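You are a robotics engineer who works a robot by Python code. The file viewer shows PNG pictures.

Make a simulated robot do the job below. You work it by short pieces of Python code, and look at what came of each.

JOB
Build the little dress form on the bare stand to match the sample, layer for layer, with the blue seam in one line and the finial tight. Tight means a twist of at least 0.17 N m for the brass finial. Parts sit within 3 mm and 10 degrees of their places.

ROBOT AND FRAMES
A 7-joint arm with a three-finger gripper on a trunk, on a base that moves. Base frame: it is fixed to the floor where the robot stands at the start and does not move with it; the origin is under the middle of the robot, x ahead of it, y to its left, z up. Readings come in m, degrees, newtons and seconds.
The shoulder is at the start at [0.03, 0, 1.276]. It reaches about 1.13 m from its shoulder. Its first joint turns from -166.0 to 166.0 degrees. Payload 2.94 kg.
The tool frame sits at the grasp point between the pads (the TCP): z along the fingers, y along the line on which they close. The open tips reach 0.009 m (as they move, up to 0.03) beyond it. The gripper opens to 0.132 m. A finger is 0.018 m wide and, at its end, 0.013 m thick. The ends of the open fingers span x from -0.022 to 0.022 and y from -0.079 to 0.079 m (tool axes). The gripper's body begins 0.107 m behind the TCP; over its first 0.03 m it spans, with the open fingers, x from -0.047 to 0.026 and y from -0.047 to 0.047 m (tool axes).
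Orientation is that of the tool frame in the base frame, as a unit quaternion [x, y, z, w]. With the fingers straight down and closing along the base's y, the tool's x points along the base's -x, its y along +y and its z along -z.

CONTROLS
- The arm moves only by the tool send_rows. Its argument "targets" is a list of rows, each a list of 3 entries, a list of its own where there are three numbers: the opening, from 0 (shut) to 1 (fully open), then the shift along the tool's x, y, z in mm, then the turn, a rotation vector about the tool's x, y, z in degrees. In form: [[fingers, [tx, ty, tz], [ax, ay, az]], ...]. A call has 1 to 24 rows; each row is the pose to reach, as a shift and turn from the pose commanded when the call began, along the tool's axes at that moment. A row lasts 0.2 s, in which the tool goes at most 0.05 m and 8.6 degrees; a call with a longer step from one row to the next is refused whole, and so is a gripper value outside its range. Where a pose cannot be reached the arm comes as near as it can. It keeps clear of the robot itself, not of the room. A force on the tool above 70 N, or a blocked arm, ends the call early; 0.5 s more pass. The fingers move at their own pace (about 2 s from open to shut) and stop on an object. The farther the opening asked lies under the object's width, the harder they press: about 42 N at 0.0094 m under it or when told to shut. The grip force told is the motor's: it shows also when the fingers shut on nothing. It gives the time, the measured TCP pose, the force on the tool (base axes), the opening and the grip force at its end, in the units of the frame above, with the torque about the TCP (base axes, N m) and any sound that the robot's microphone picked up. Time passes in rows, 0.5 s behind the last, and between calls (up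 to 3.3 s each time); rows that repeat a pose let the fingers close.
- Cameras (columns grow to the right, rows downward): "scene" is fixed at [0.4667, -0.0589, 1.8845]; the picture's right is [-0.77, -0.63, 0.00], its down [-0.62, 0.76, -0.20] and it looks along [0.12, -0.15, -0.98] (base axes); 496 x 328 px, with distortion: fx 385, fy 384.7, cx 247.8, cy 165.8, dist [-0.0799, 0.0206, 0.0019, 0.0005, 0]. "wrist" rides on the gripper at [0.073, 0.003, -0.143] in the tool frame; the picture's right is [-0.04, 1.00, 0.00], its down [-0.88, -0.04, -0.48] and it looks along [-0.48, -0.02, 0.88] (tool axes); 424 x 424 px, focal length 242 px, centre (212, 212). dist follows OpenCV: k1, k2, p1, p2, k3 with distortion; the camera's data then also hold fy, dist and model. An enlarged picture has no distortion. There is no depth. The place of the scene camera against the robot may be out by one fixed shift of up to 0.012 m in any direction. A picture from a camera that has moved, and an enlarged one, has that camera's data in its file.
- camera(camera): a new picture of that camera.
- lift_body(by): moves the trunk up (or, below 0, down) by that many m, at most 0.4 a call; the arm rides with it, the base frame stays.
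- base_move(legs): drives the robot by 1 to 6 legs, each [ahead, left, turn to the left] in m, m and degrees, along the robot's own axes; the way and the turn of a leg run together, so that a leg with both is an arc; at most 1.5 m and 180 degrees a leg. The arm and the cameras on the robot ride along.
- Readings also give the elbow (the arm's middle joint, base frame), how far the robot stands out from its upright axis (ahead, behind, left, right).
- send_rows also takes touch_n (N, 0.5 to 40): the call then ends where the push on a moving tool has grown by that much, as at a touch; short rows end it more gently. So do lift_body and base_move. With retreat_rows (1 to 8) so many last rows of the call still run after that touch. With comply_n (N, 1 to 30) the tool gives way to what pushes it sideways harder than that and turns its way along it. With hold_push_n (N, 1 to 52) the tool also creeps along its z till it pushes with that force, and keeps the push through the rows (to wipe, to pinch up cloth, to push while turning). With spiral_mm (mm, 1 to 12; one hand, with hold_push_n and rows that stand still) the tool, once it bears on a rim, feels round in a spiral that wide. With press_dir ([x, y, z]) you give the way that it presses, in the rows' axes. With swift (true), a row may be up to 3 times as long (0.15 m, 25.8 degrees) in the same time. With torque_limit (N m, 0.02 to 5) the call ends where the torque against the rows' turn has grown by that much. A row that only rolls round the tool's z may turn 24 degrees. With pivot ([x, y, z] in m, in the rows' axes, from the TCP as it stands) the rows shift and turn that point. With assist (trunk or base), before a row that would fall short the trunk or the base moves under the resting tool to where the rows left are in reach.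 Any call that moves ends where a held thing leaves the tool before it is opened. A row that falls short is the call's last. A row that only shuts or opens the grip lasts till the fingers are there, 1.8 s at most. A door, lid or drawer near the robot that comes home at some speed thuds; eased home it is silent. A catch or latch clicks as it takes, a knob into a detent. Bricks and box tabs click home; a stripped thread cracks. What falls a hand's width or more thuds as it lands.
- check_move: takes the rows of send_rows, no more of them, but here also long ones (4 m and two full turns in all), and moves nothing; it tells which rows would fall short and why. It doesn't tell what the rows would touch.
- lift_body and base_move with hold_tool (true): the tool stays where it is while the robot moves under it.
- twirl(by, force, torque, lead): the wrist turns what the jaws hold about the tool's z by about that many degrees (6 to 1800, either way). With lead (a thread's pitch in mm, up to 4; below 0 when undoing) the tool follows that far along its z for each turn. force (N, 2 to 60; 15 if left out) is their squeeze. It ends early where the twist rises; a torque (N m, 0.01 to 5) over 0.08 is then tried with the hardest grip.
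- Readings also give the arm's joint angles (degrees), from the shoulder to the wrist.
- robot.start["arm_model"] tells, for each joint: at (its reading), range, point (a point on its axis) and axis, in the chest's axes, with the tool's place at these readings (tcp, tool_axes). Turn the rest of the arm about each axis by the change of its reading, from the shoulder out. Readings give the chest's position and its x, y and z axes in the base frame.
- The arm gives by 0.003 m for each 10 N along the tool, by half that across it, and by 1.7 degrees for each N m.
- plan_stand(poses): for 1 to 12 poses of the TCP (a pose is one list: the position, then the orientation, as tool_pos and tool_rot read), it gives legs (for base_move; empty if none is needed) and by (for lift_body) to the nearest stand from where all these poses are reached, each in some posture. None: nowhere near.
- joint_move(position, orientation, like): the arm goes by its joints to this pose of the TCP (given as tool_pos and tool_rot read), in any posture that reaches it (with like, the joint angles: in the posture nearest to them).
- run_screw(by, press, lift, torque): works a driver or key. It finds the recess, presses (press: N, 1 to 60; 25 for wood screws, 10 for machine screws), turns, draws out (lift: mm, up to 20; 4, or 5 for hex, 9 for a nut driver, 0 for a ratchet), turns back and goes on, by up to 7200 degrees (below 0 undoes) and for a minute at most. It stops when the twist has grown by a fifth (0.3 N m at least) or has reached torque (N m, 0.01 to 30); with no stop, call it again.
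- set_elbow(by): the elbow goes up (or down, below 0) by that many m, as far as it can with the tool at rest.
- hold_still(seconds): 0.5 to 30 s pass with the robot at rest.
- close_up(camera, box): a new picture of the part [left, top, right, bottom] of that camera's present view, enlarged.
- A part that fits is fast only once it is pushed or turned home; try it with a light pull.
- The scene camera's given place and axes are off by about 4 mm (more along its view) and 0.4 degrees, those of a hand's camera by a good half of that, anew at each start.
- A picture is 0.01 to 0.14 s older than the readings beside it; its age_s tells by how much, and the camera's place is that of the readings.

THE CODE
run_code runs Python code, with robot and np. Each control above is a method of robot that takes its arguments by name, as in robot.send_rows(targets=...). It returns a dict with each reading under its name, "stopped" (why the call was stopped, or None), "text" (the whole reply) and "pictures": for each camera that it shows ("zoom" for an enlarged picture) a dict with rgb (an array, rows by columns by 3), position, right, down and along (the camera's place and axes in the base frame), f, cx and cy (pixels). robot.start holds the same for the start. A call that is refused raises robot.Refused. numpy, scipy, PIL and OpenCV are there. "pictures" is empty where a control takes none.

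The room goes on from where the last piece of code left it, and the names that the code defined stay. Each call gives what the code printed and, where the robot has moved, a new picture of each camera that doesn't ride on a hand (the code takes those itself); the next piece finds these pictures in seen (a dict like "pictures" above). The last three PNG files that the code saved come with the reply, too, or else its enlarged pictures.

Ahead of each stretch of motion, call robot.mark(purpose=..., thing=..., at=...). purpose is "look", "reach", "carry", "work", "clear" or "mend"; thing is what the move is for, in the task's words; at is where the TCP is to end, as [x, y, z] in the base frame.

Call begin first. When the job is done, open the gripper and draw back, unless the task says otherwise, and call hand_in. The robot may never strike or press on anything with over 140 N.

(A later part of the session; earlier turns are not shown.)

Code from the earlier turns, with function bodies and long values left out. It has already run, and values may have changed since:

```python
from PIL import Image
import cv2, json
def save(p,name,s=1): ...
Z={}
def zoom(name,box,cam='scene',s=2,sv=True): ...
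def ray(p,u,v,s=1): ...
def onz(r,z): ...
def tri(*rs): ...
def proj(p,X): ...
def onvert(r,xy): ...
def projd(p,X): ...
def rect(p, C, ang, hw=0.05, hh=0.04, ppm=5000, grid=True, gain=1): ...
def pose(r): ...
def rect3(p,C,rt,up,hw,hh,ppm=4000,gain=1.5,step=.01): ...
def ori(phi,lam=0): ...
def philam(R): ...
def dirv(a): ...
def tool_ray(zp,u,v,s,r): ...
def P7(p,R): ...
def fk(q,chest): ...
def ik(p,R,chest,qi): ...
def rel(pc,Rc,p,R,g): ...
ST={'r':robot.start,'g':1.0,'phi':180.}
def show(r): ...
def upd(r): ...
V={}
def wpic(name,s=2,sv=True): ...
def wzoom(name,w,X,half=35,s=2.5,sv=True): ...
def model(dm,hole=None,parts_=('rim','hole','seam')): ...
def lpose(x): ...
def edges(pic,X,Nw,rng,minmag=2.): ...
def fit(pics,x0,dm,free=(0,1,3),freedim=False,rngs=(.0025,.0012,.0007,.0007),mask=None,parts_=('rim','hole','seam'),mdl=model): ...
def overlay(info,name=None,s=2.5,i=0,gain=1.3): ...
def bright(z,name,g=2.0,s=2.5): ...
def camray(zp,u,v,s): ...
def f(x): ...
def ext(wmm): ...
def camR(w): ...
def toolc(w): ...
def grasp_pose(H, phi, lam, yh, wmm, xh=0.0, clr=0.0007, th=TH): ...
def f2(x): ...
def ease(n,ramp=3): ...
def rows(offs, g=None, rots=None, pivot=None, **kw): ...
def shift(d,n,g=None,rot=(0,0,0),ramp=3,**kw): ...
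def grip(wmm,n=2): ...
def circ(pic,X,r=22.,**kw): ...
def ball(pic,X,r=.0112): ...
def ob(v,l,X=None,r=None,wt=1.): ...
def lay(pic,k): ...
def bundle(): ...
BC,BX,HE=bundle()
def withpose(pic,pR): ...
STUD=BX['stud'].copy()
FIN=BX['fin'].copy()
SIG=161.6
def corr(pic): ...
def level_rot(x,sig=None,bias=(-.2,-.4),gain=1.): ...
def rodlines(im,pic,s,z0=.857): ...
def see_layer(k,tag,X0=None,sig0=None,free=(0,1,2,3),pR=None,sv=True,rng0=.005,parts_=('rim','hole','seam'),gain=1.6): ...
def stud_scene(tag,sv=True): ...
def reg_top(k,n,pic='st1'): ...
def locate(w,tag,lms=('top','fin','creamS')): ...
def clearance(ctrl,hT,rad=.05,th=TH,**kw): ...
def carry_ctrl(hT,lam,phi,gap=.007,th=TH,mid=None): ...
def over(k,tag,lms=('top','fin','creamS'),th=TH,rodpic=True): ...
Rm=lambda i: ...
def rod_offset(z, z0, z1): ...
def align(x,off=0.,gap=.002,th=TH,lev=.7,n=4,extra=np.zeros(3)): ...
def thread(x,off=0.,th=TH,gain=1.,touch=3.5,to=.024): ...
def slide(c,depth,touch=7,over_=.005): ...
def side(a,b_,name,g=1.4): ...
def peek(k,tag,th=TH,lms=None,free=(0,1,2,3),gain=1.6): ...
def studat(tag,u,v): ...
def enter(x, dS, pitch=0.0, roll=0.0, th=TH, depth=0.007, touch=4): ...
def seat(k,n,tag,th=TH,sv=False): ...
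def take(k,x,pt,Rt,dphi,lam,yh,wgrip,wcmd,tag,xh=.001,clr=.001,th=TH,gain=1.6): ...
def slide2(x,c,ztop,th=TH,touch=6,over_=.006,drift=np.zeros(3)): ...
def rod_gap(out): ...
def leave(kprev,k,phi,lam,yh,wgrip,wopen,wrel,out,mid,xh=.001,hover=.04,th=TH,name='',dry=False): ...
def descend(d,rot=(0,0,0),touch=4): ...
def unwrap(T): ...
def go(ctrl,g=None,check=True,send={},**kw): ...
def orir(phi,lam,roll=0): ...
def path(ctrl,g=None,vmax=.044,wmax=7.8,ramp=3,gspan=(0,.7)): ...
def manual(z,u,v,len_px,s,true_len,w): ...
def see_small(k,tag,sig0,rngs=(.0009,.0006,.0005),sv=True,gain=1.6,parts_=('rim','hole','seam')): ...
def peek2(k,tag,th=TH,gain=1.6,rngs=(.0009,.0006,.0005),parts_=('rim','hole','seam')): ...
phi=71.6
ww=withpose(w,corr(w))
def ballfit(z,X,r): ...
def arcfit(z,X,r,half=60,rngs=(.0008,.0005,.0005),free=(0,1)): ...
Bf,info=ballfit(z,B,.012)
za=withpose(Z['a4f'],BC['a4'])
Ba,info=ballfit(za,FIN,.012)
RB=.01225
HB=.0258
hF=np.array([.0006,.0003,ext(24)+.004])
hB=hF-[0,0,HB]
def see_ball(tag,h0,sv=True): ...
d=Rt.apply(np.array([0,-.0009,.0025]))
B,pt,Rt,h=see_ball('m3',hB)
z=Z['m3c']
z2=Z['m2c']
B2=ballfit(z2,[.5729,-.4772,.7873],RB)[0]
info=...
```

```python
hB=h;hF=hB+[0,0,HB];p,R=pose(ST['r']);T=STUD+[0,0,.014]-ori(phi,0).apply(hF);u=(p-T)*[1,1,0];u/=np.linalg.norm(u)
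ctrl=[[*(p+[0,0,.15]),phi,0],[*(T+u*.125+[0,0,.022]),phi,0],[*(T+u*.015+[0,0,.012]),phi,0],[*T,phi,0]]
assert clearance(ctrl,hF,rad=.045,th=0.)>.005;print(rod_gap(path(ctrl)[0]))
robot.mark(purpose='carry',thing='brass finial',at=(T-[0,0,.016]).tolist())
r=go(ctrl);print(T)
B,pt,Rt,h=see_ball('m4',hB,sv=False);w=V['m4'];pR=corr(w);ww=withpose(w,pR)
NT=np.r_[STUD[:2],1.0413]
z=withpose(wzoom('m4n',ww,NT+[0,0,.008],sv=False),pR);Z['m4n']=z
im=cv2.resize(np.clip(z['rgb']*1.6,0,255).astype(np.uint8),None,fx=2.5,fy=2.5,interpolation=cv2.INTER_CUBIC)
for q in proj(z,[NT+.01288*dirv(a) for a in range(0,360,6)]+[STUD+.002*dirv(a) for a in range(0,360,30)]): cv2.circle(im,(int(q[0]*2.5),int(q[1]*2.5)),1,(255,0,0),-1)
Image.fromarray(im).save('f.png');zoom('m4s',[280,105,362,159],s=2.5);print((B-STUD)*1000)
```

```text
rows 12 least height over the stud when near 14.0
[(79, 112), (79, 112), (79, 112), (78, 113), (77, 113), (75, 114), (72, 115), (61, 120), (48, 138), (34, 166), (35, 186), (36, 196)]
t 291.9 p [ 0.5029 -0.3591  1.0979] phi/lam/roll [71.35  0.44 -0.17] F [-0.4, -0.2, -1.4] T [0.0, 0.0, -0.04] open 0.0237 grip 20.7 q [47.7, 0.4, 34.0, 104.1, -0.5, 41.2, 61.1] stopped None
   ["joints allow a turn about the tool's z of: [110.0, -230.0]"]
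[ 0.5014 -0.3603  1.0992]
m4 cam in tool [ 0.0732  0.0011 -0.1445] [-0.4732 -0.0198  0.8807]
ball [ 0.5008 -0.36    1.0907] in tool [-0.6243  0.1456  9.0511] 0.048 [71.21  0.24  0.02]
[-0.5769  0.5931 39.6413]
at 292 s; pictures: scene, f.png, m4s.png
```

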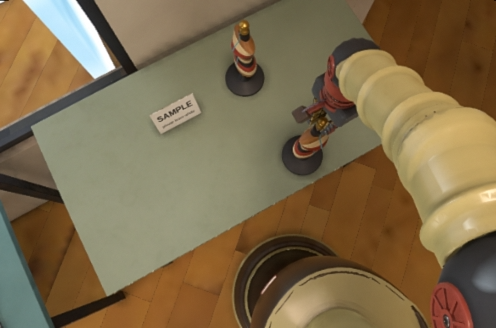

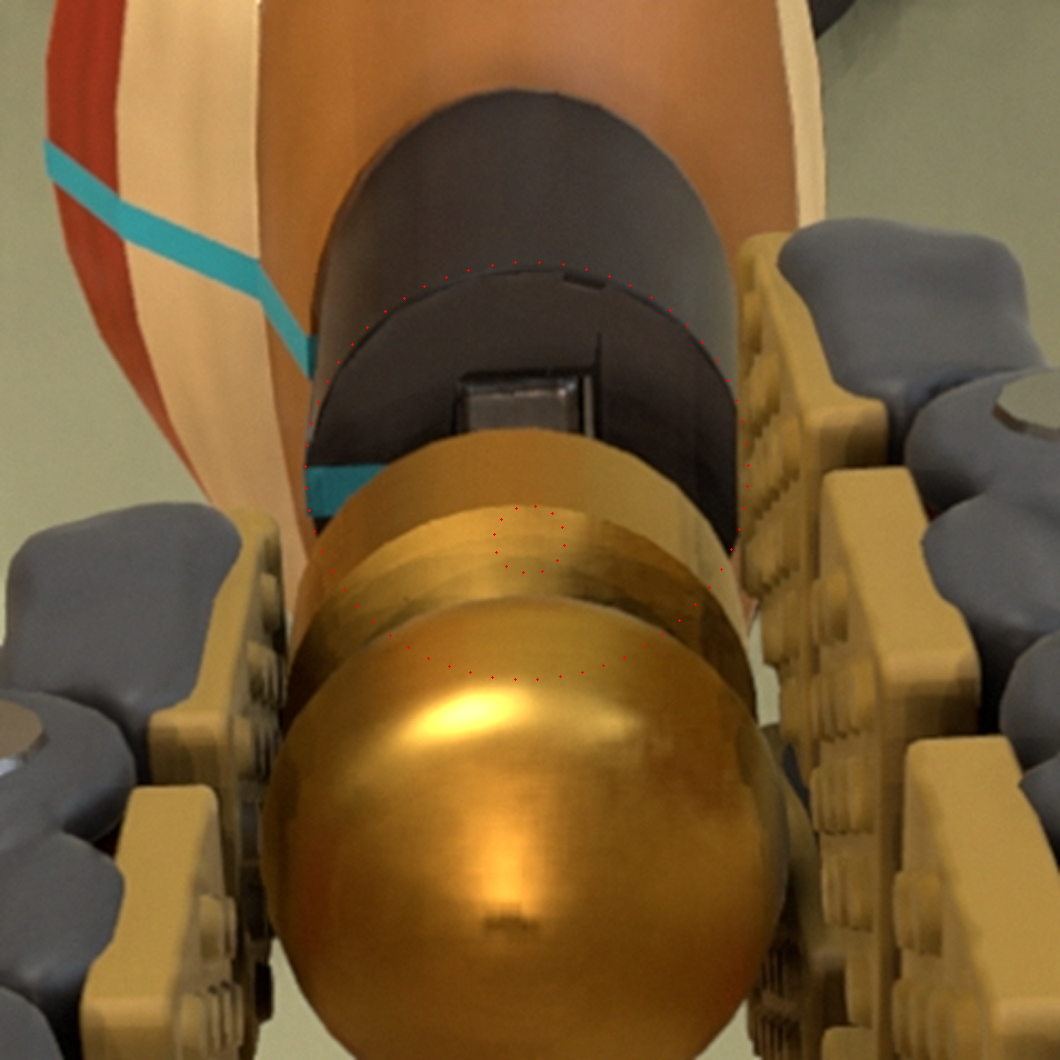

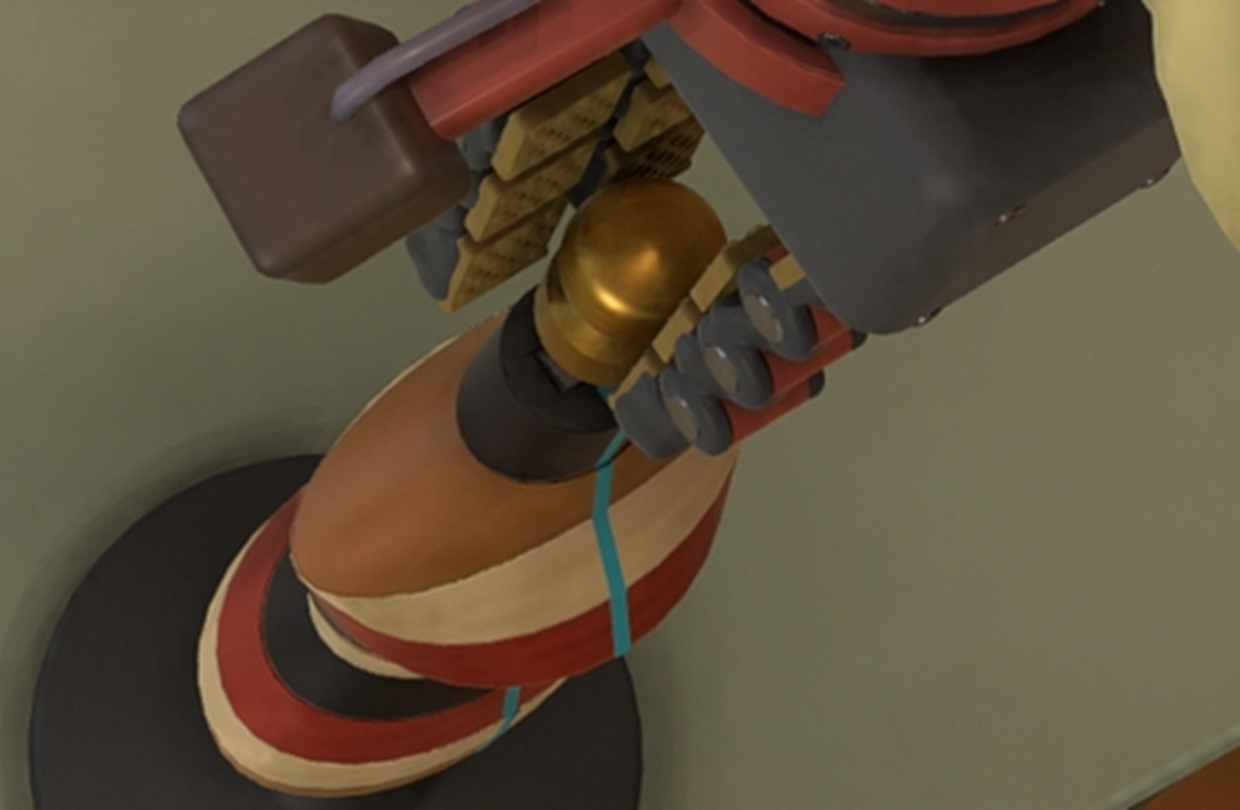

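```python
c=-.0004*dirv(SIG)-.0004*dirv(SIG-90)
zs=[3,7,10.5,12.5,13.8,15,16,17,18,19,20,21,22,23,24]
r=rows(np.array([c+[0,0,-zz/1000] for zz in zs]),touch_n=3)
def fin_state(tag):
    B,pt,Rt,h=see_ball(tag,hB,sv=False);w=V[tag];pR=corr(w);ww=withpose(w,pR)
    z=withpose(wzoom(tag+'n',ww,NT+[0,0,.008],sv=False),pR);Z[tag+'n']=z
    im=cv2.resize(np.clip(z['rgb']*1.6,0,255).astype(np.uint8),None,fx=2,fy=2,interpolation=cv2.INTER_CUBIC)
    for q in proj(z,[NT+.01288*dirv(a) for a in range(0,360,6)]): cv2.circle(im,(int(q[0]*2),int(q[1]*2)),1,(255,0,0),-1)
    Image.fromarray(im).save('f.png');print('foot - neck top mm',(B-[0,0,HB]-NT)*1000);return B,h
B,h=fin_state('m5');zoom('m5s',[280,105,362,159],s=2.5)
```

```text
t 294.3 p [ 0.5029 -0.3609  1.084 ] phi/lam/roll [71.35  0.21 -0.29] F [-1.5, 0.8, -1.7] T [0.03, 0.02, 0.01] open 0.0237 grip 20.5 q [47.9, 1.7, 34.9, 103.7, -0.4, 39.7, 60.9] stopped stopped in row 10: the force on the tool changed by as much as was asked; the commanded pose now lies on the row's line, as far along as the tool got
   ["joints allow a turn about the tool's z of: [110.0, -230.0]", "stopped in row 10: the force on the tool changed by as much as was asked; the commanded pose now lies on the row's line, as far along as the tool got"]
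m5 cam in tool [ 0.074   0.0013 -0.1434] [-0.4765 -0.0184  0.879 ]
ball [ 0.5014 -0.3617  1.076 ] in tool [-0.604   0.1383  9.0084] 0.05 [71.21  0.23 -0.02]
foot - neck top mm [-0.0504 -1.0333  8.9007]
at 294 s; pictures: scene, f.png, m5s.png
```

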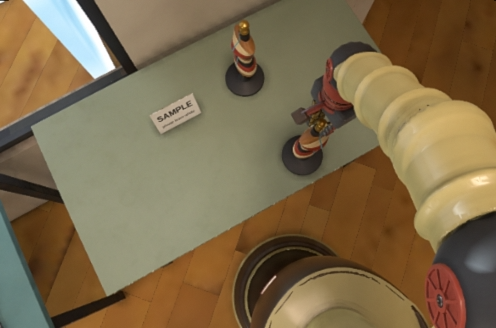

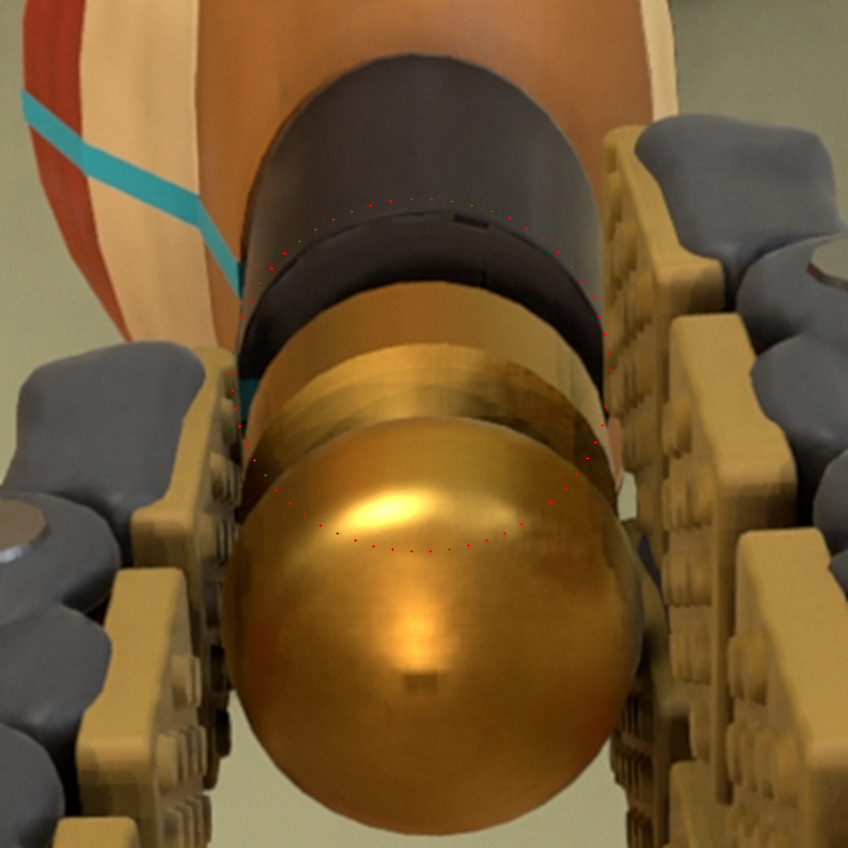

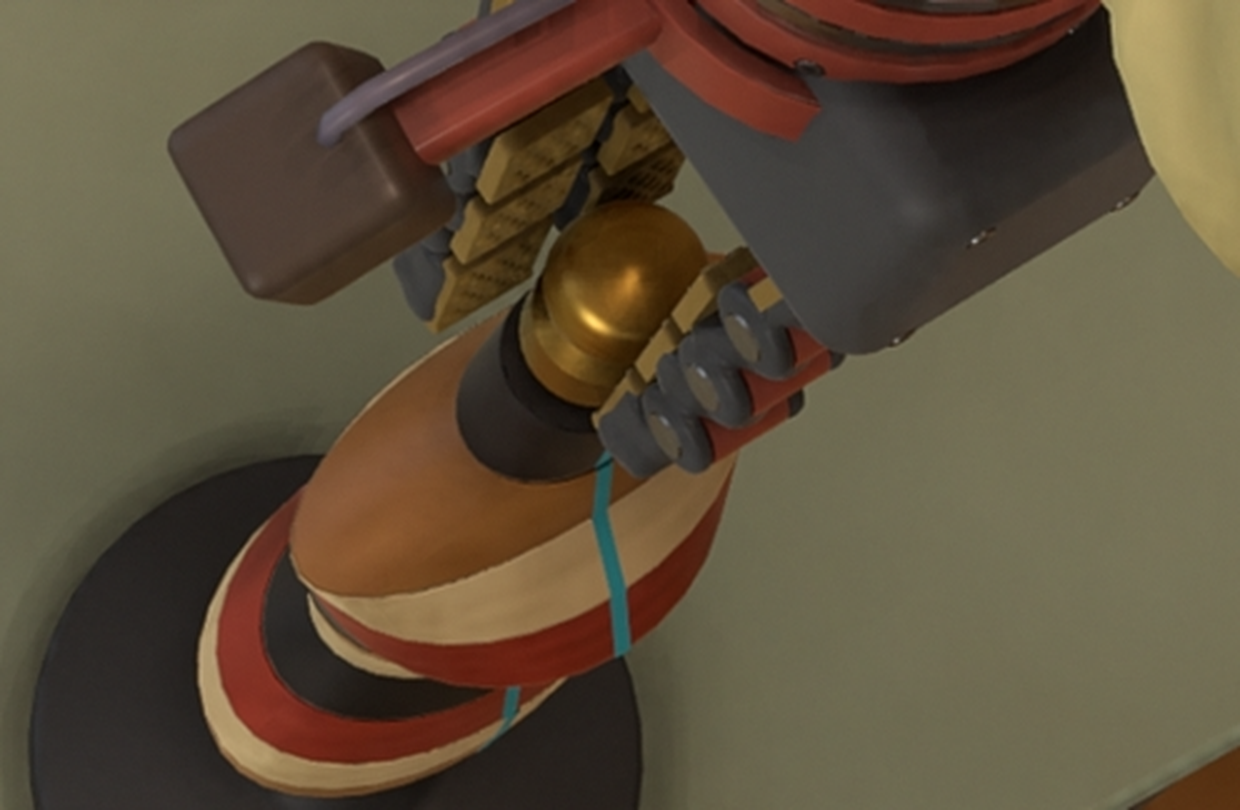

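```python
robot.mark(purpose='work',thing='brass finial',at=[.503,-.361,1.076])
g=ST['g']
r=upd(robot.send_rows(targets=[[g,[0,0,0],[0,0,a]] for a in [0,0,0,10,28,48,68,88,100,100]],hold_push_n=4,torque_limit=.15))
B,h=fin_state('m6');zoom('m6s',[280,105,362,159],s=2.5)
```

```text
t 296.7 p [ 0.5049 -0.3625  1.0786] phi/lam/roll [331.4    0.22   0.06] F [0.4, -1.0, 3.3] T [0.0, 0.03, 0.02] open 0.0237 grip 20.6 q [48.0, 2.1, 35.2, 103.4, -0.1, 39.1, 160.5] stopped None
   ["joints allow a turn about the tool's z of: [10.0, -330.0]"]
m6 cam in tool [ 0.0693  0.004  -0.1436] [-0.4723 -0.0187  0.8812]
ball [ 0.4998 -0.3613  1.0707] in tool [-0.4037  0.1415  8.7305] 0.056 [331.38  -0.04   0.24]
foot - neck top mm [-1.6275 -0.6887  3.6148]
at 297 s; pictures: scene, f.png, m6s.png
```

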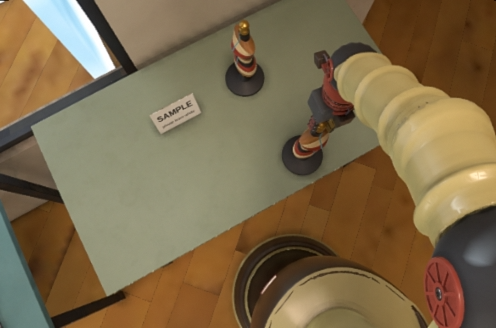

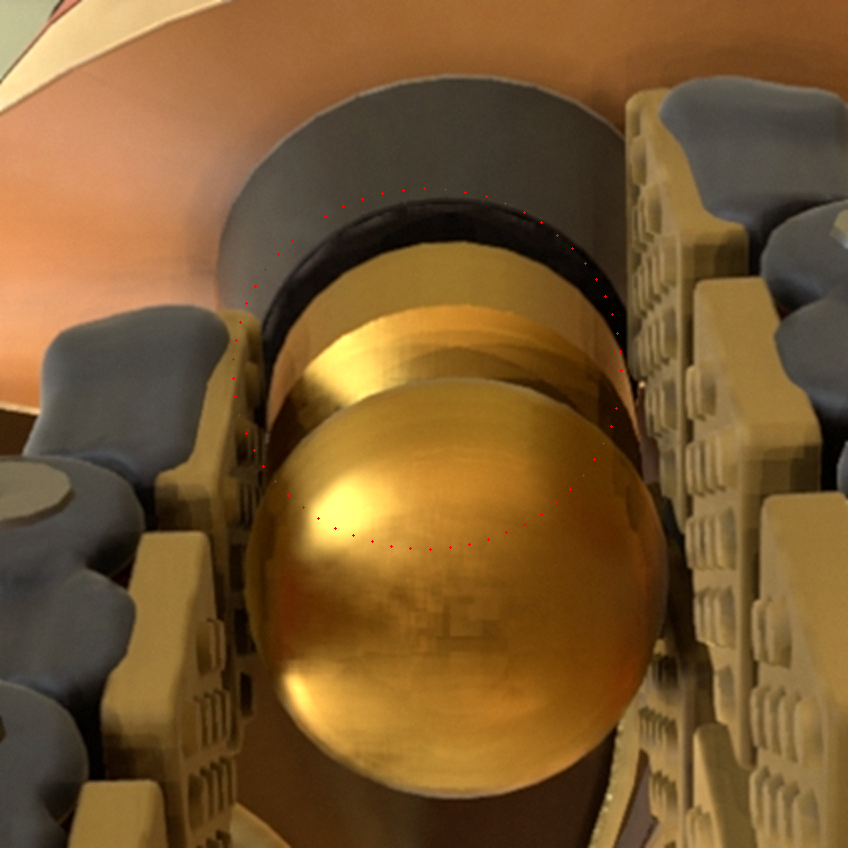

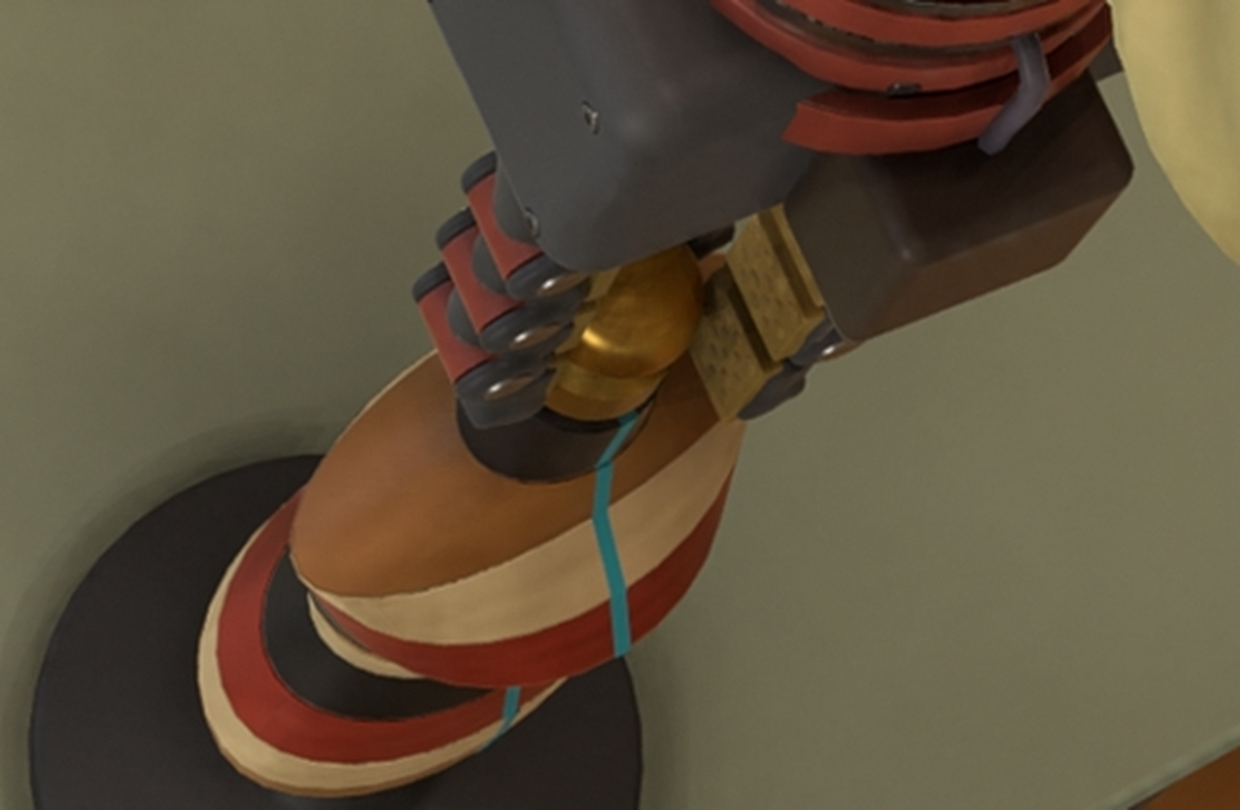

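```python
r=upd(robot.twirl(by=1500,force=15,torque=.08,lead=1.0));print(r['text'])
ST['g']=r['opening']/.132
B,h=fin_state('m7');zoom('m7s',[262,105,362,180],s=2.5)
```

```text
t 362.3 p [ 0.5022 -0.3633  1.077 ] phi/lam/roll [340.89   0.08  -0.45] F [-0.1, -0.7, -0.2] T [0.0, 0.01, 0.01] open 0.036 grip 0.2 q [48.4, 2.4, 35.0, 103.6, 0.8, 39.1, 149.9] stopped None
   ['mean force: [0.62, -0.67, -0.16]', 'fingers rolled: 1070.0', 'strokes: 7']
t: 362.3
tool_pos: [0.5022, -0.3633, 1.077]
tool_rot: [0.986, -0.166, 0.0, -0.004]
force: [-0.1, -0.7, -0.2]
mean force: [0.62, -0.67, -0.16]
torque: [0.0, 0.01, 0.01]
opening: 0.036
grip_force: 0.2
joint angles: [48.4, 2.4, 35.0, 103.6, 0.8, 39.1, 149.9]
elbow: [0.3046, -0.1434, 1.6431]
trunk travel left (down, up): [-0.33, 0.21]
robot x, y, heading: [0.1562, -0.0114, -0.2]
stands out: [0.439, 0.272, 0.27, 0.421]
chest position: [0.1599, -0.0115, 1.2652]
chest axes: [[1.0, -0.0021, -0.0027], [0.0021, 1.0, 0.0016], [0.0027, -0.0016, 1.0]]
fingers rolled: 1070.0
strokes: 7
m7 cam in tool [ 0.0704  0.0018 -0.1441] [-0.4746 -0.022   0.8799]
ball [ 0.4996 -0.3609  1.0688] in tool [0.6805 0.0332 9.7849] 0.086 [340.82  -0.04  -0.45]
foot - neck top mm [-1.819  -0.2122  1.7043]
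at 362 s; pictures: scene, f.png, m7s.png
```

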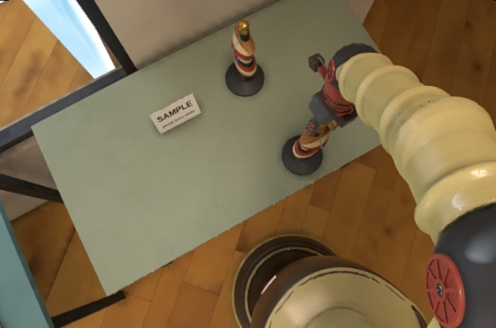

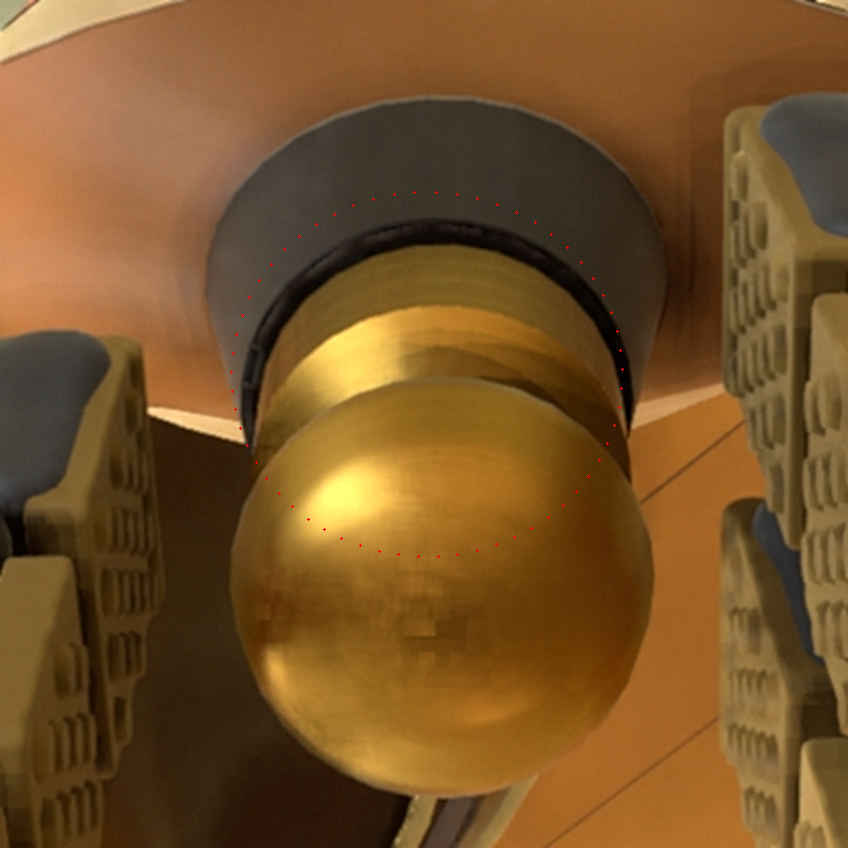

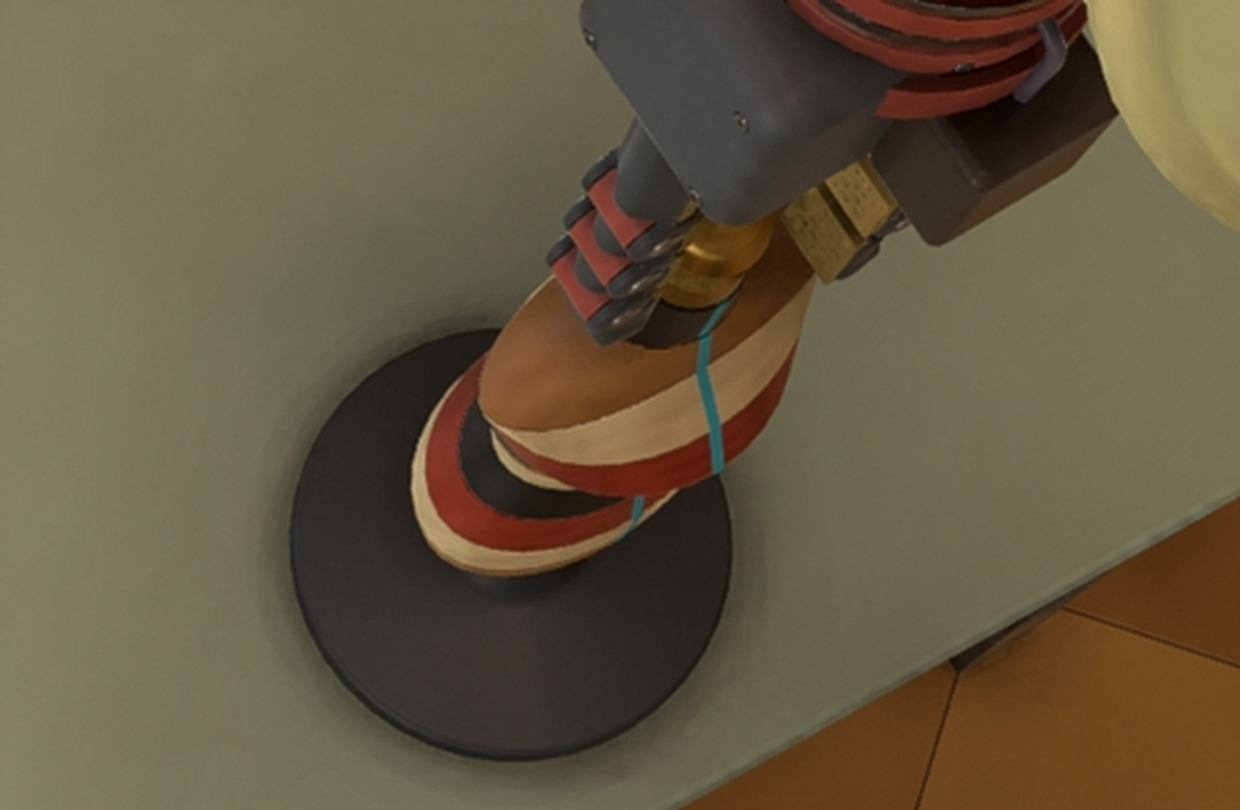

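```python
r=upd(robot.twirl(by=900,force=15,torque=.08,lead=1.0))
ST['g']=r['opening']/.132
B,h=fin_state('m8');zoom('m8s',[262,105,362,180],s=2.5)
```

```text
t 393.6 p [ 0.5005 -0.3603  1.076 ] phi/lam/roll [123.03  -0.32   0.35] F [0.0, -0.1, -0.7] T [0.0, -0.01, -0.02] open 0.0353 grip 0.1 q [48.4, 2.1, 35.3, 103.8, 0.8, 38.7, 7.9] stopped the twist at the wrist rose to the torque asked for
   ['mean force: [0.1, -0.5, -0.42]', 'fingers rolled: 258.0', 'strokes: 4', 'stopped: the twist at the wrist rose to the torque asked for']
m8 cam in tool [ 0.0738  0.0044 -0.1431] [-0.4777 -0.0201  0.8783]
ball [ 0.5029 -0.361   1.0666] in tool [-0.8911  0.102  10.1928] 0.056 [122.75  -0.23   0.58]
foot - neck top mm [ 1.5128 -0.3618 -0.5068]
at 394 s; pictures: scene, f.png, m8s.png
```

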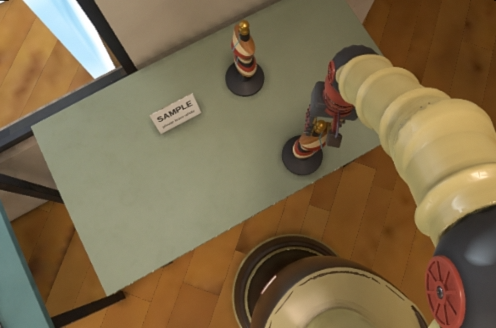

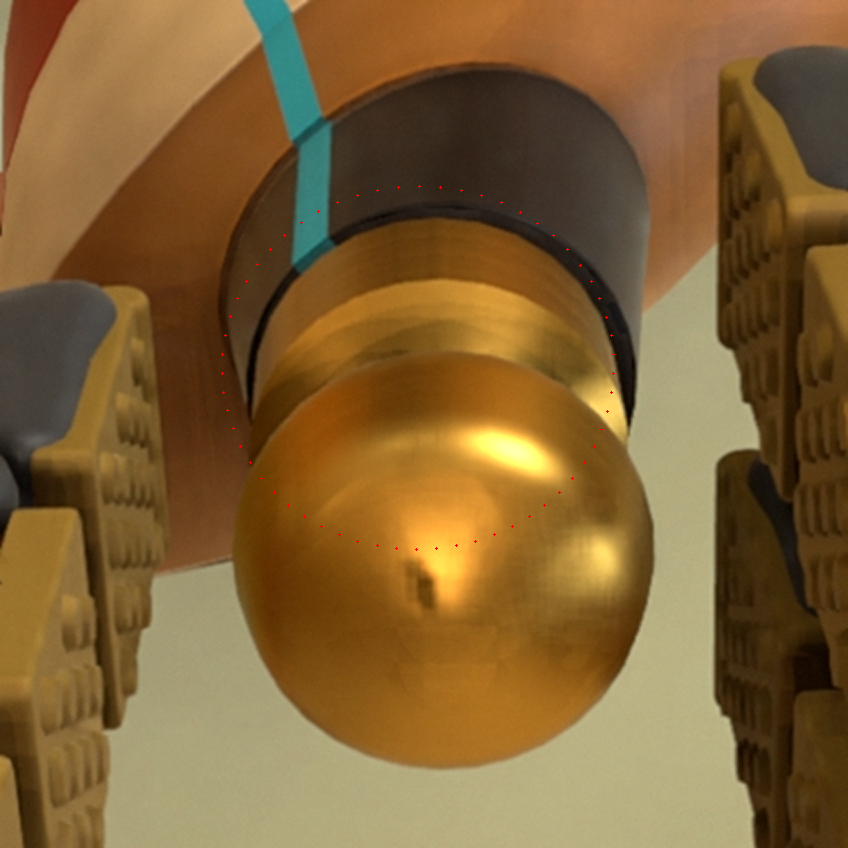

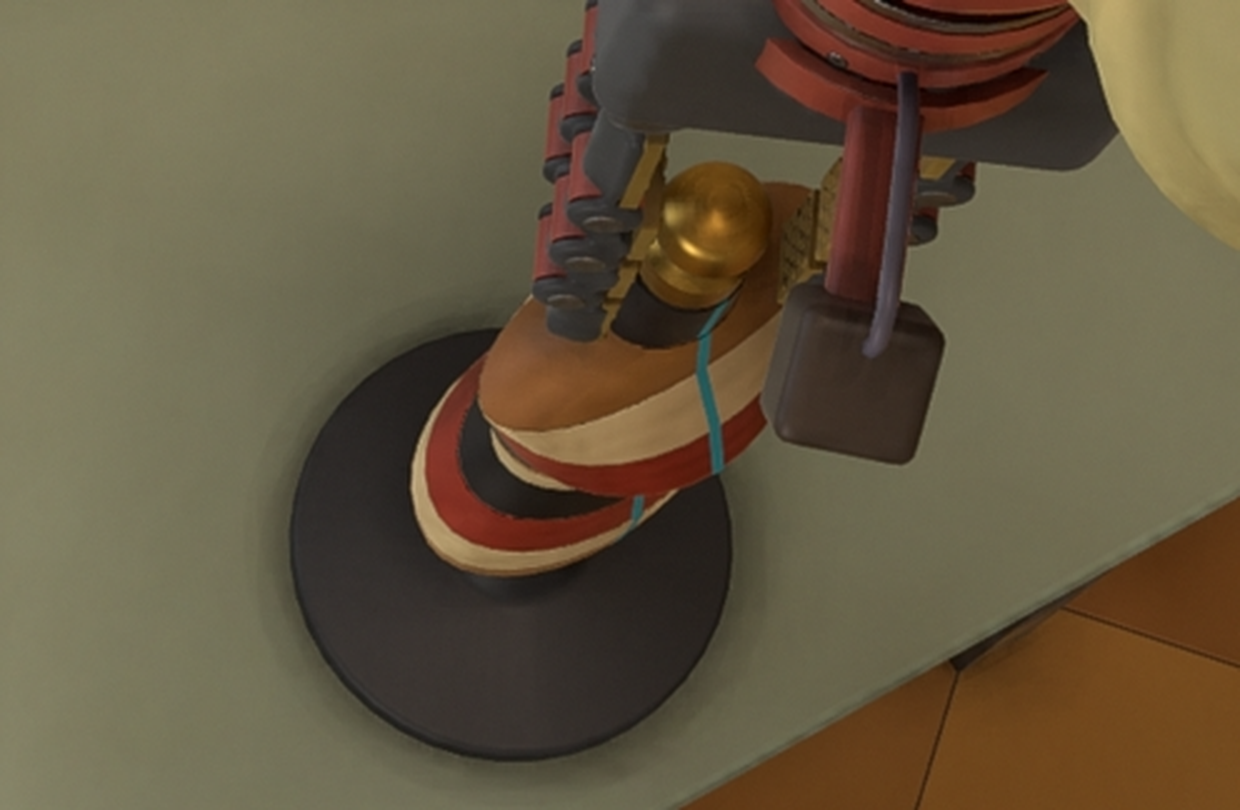

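```python
grip(12,2);g=ST['g'];ph0=philam(pose(ST['r'])[1])[0]
r=upd(robot.send_rows(targets=[[g,[0,0,0],[0,0,float(a)]] for a in [0,0,0]+list(np.arange(1,22)*2.)],hold_push_n=7,torque_limit=.24))
print('turned',ph0-philam(pose(r)[1])[0])
zoom('m9s',[262,105,362,180],s=2.5)
```

```text
t 395.0 p [ 0.5013 -0.3611  1.0752] phi/lam/roll [123.03  -0.32   0.35] F [-0.2, -1.3, -0.1] T [-0.02, 0.0, 0.02] open 0.0234 grip 42.2 q [48.4, 2.2, 35.3, 103.8, 0.7, 38.7, 8.0] stopped None
   ['mean force: [-0.2, -1.0, 0.01]', "joints allow a turn about the tool's z of: [160.0, -180.0]"]
t 400.4 p [ 0.5015 -0.361   1.0751] phi/lam/roll [105.53  -0.19   0.43] F [-1.7, -0.5, 0.1] T [-0.01, -0.04, -0.12] open 0.0234 grip 41.6 q [48.3, 2.3, 35.3, 103.8, 0.6, 38.6, 25.4] stopped stopped in row 13: the torque grew by the amount asked; the commanded pose is now the measured one
   ["joints allow a turn about the tool's z of: [140.0, -190.0]", 'stopped in row 13: the torque grew by the amount asked; the commanded pose is now the measured one']
turned 17.499039093391772
at 400 s; pictures: scene, m9s.png
```

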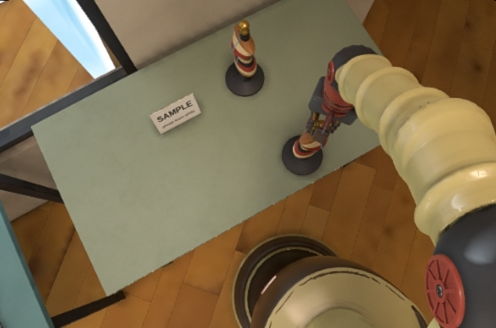

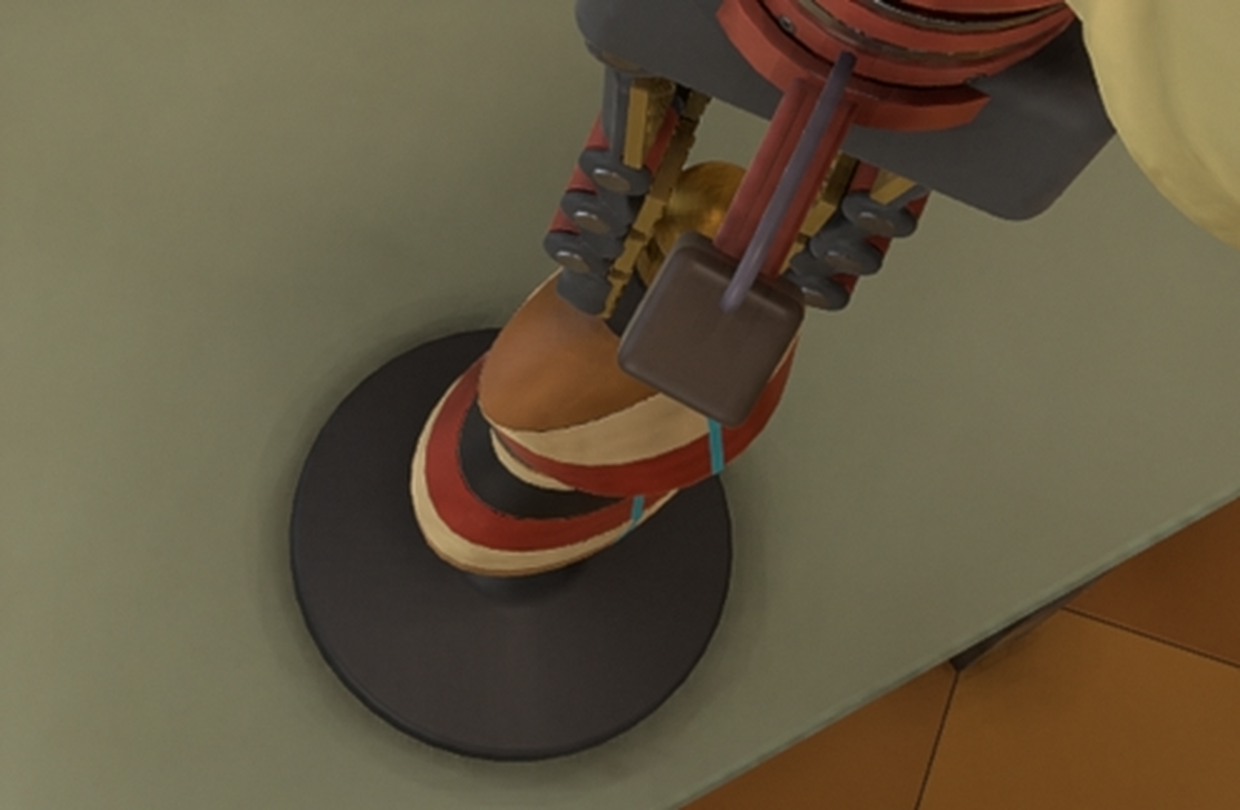

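```python
r=upd(robot.send_rows(targets=[[g,[0,0,0],[0,0,float(a)]] for a in [.5,1,1.5,2,2.5,3,3]],torque_limit=.45))
tz=[r['torque'][2]]
for i in range(2):
    r=upd(robot.hold_still(seconds=.5));tz.append(r['torque'][2])
print(tz,np.mean(tz))
```

```text
t 402.7 p [ 0.5015 -0.3609  1.0751] phi/lam/roll [103.4   -0.37   0.29] F [-1.6, 0.3, -0.5] T [0.01, -0.01, 0.21] open 0.0234 grip 41.9 q [48.3, 2.3, 35.3, 103.8, 0.6, 38.6, 27.6] stopped None
   ["joints allow a turn about the tool's z of: [140.0, -200.0]"]
t 403.2 p [ 0.5016 -0.3609  1.0751] phi/lam/roll [103.32  -0.37   0.29] F [-1.6, 1.1, -0.6] T [-0.05, -0.04, 0.14] open 0.0234 grip 42.4 q [48.3, 2.3, 35.3, 103.7, 0.6, 38.6, 27.7] stopped None
   ['mean force: [-2.01, 0.24, -0.01]']
t 403.7 p [ 0.5016 -0.3609  1.0751] phi/lam/roll [103.23  -0.28   0.36] F [-1.9, 1.7, 0.2] T [-0.03, -0.01, 0.13] open 0.0234 grip 41.9 q [48.3, 2.4, 35.3, 103.7, 0.6, 38.6, 27.7] stopped None
   ['mean force: [-2.0, 0.84, -0.03]']
[0.21, 0.14, 0.13] 0.16
at 404 s; pictures: scene
```

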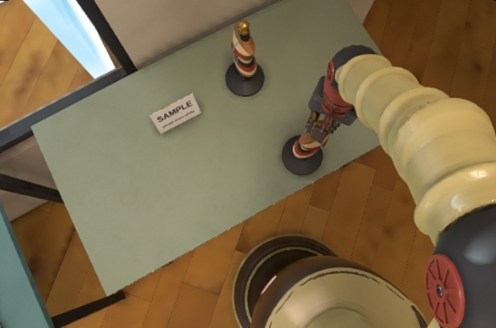

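```python
ph0=philam(pose(ST['r'])[1])[0]
r=upd(robot.send_rows(targets=[[g,[0,0,0],[0,0,float(a)]] for a in np.arange(1,9)*.75],torque_limit=.22))
print('turned',ph0-philam(pose(r)[1])[0])
zoom('m10s',[262,105,362,180],s=2.5)
a=Z['m8s']['rgb'].astype(float);b_=Z['m10s']['rgb'].astype(float)
def seamx(im):
    m=(im[...,2]>im[...,0]+25)&(im[...,1]>im[...,0]+25);m[:172]=False;m[190:]=False;ys,xs=np.nonzero(m);return xs.mean(),ys.mean(),len(xs)
print(seamx(a),seamx(b_))
```

```text
t 406.0 p [ 0.5019 -0.3605  1.0743] phi/lam/roll [97.38 -0.25 -0.07] F [-1.6, -0.2, 0.2] T [-0.03, -0.05, 0.26] open 0.0233 grip 40.6 q [48.3, 2.3, 35.3, 103.8, 0.4, 38.7, 33.8] stopped None
   ["joints allow a turn about the tool's z of: [130.0, -200.0]"]
turned 5.853889076829816
(np.float64(286.2692307692308), np.float64(179.98076923076923), 52) (np.float64(284.3114754098361), np.float64(180.65573770491804), 61)
at 406 s; pictures: scene, m10s.png
```

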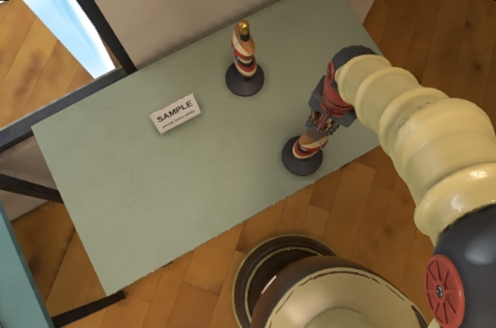

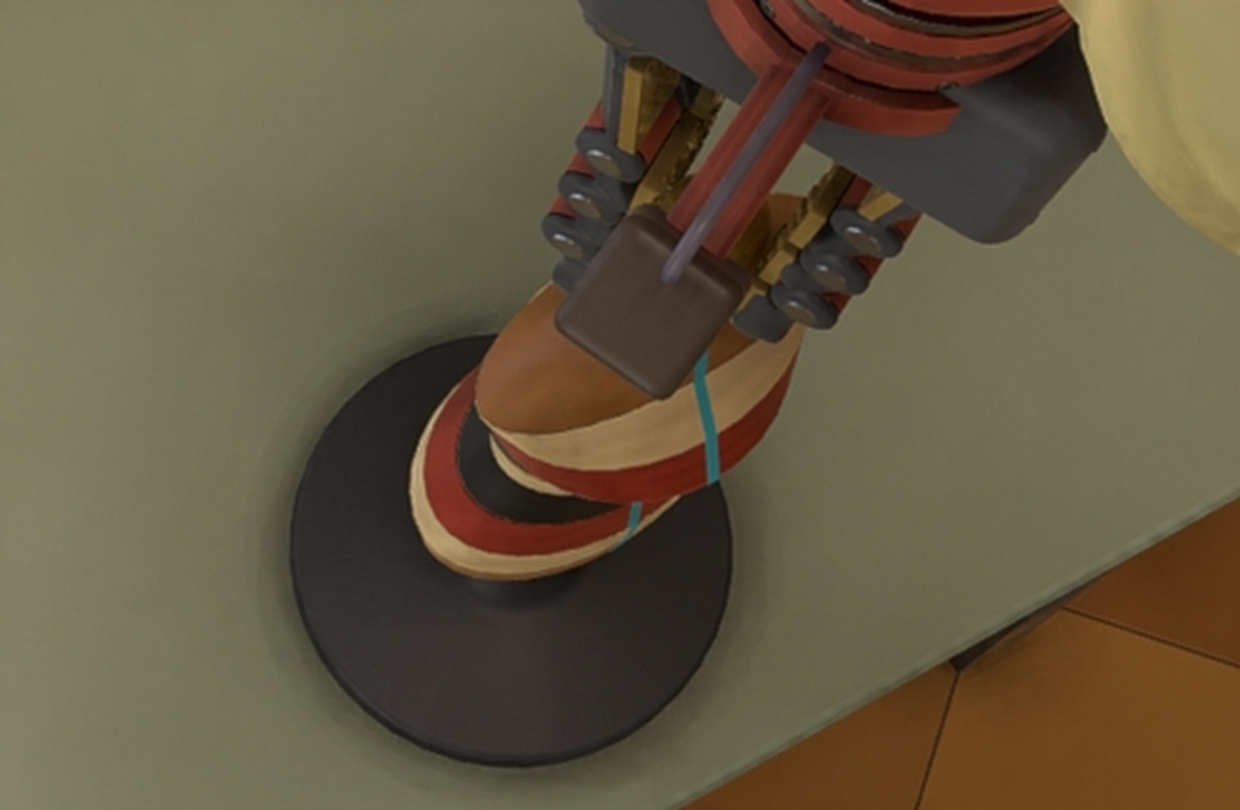

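```python
robot.mark(purpose='clear',thing='brass finial',at=[.40,-.31,1.15])
grip(44,1);p,_=pose(ST['r']);ST['phi']=97.4
go([[*(p+[0,0,.085]),97.4,0],[.40,-.31,1.15,140,3]],g=1.0,gspan=(.3,1))
zoom('end1',[262,105,362,180],s=2.5)
w=wpic('end',sv=False);bright(wzoom('end2',w,[.5,-.36,.95],half=70,sv=False),'end2.png',1.4)
zoom('end3',[130,10,345,150],s=2.5)
```

```text
t 406.9 p [ 0.5022 -0.3613  1.0726] phi/lam/roll [97.06  0.1   0.24] F [0.1, 0.2, 0.1] T [0.02, -0.02, -0.01] open 0.0442 grip 0.1 q [48.2, 2.1, 35.4, 104.0, 0.4, 38.2, 34.4] stopped None
   ['mean force: [-0.74, 0.51, 0.07]', "joints allow a turn about the tool's z of: [130.0, -200.0]"]
t 409.1 p [ 0.3977 -0.312   1.1522] phi/lam/roll [140.13   3.07   0.26] F [-1.0, 0.0, 0.5] T [-0.02, 0.02, -0.01] open 0.1317 grip 0.1 q [55.8, -17.4, 32.6, 119.8, 1.7, 42.2, -17.2] stopped None
   ["joints allow a turn about the tool's z of: [190.0, -150.0]"]
end cam in tool [ 0.0744  0.0042 -0.145 ] [-0.4731 -0.0203  0.8808]
at 409 s; pictures: scene, end1.png, end2.png, end3.png
```

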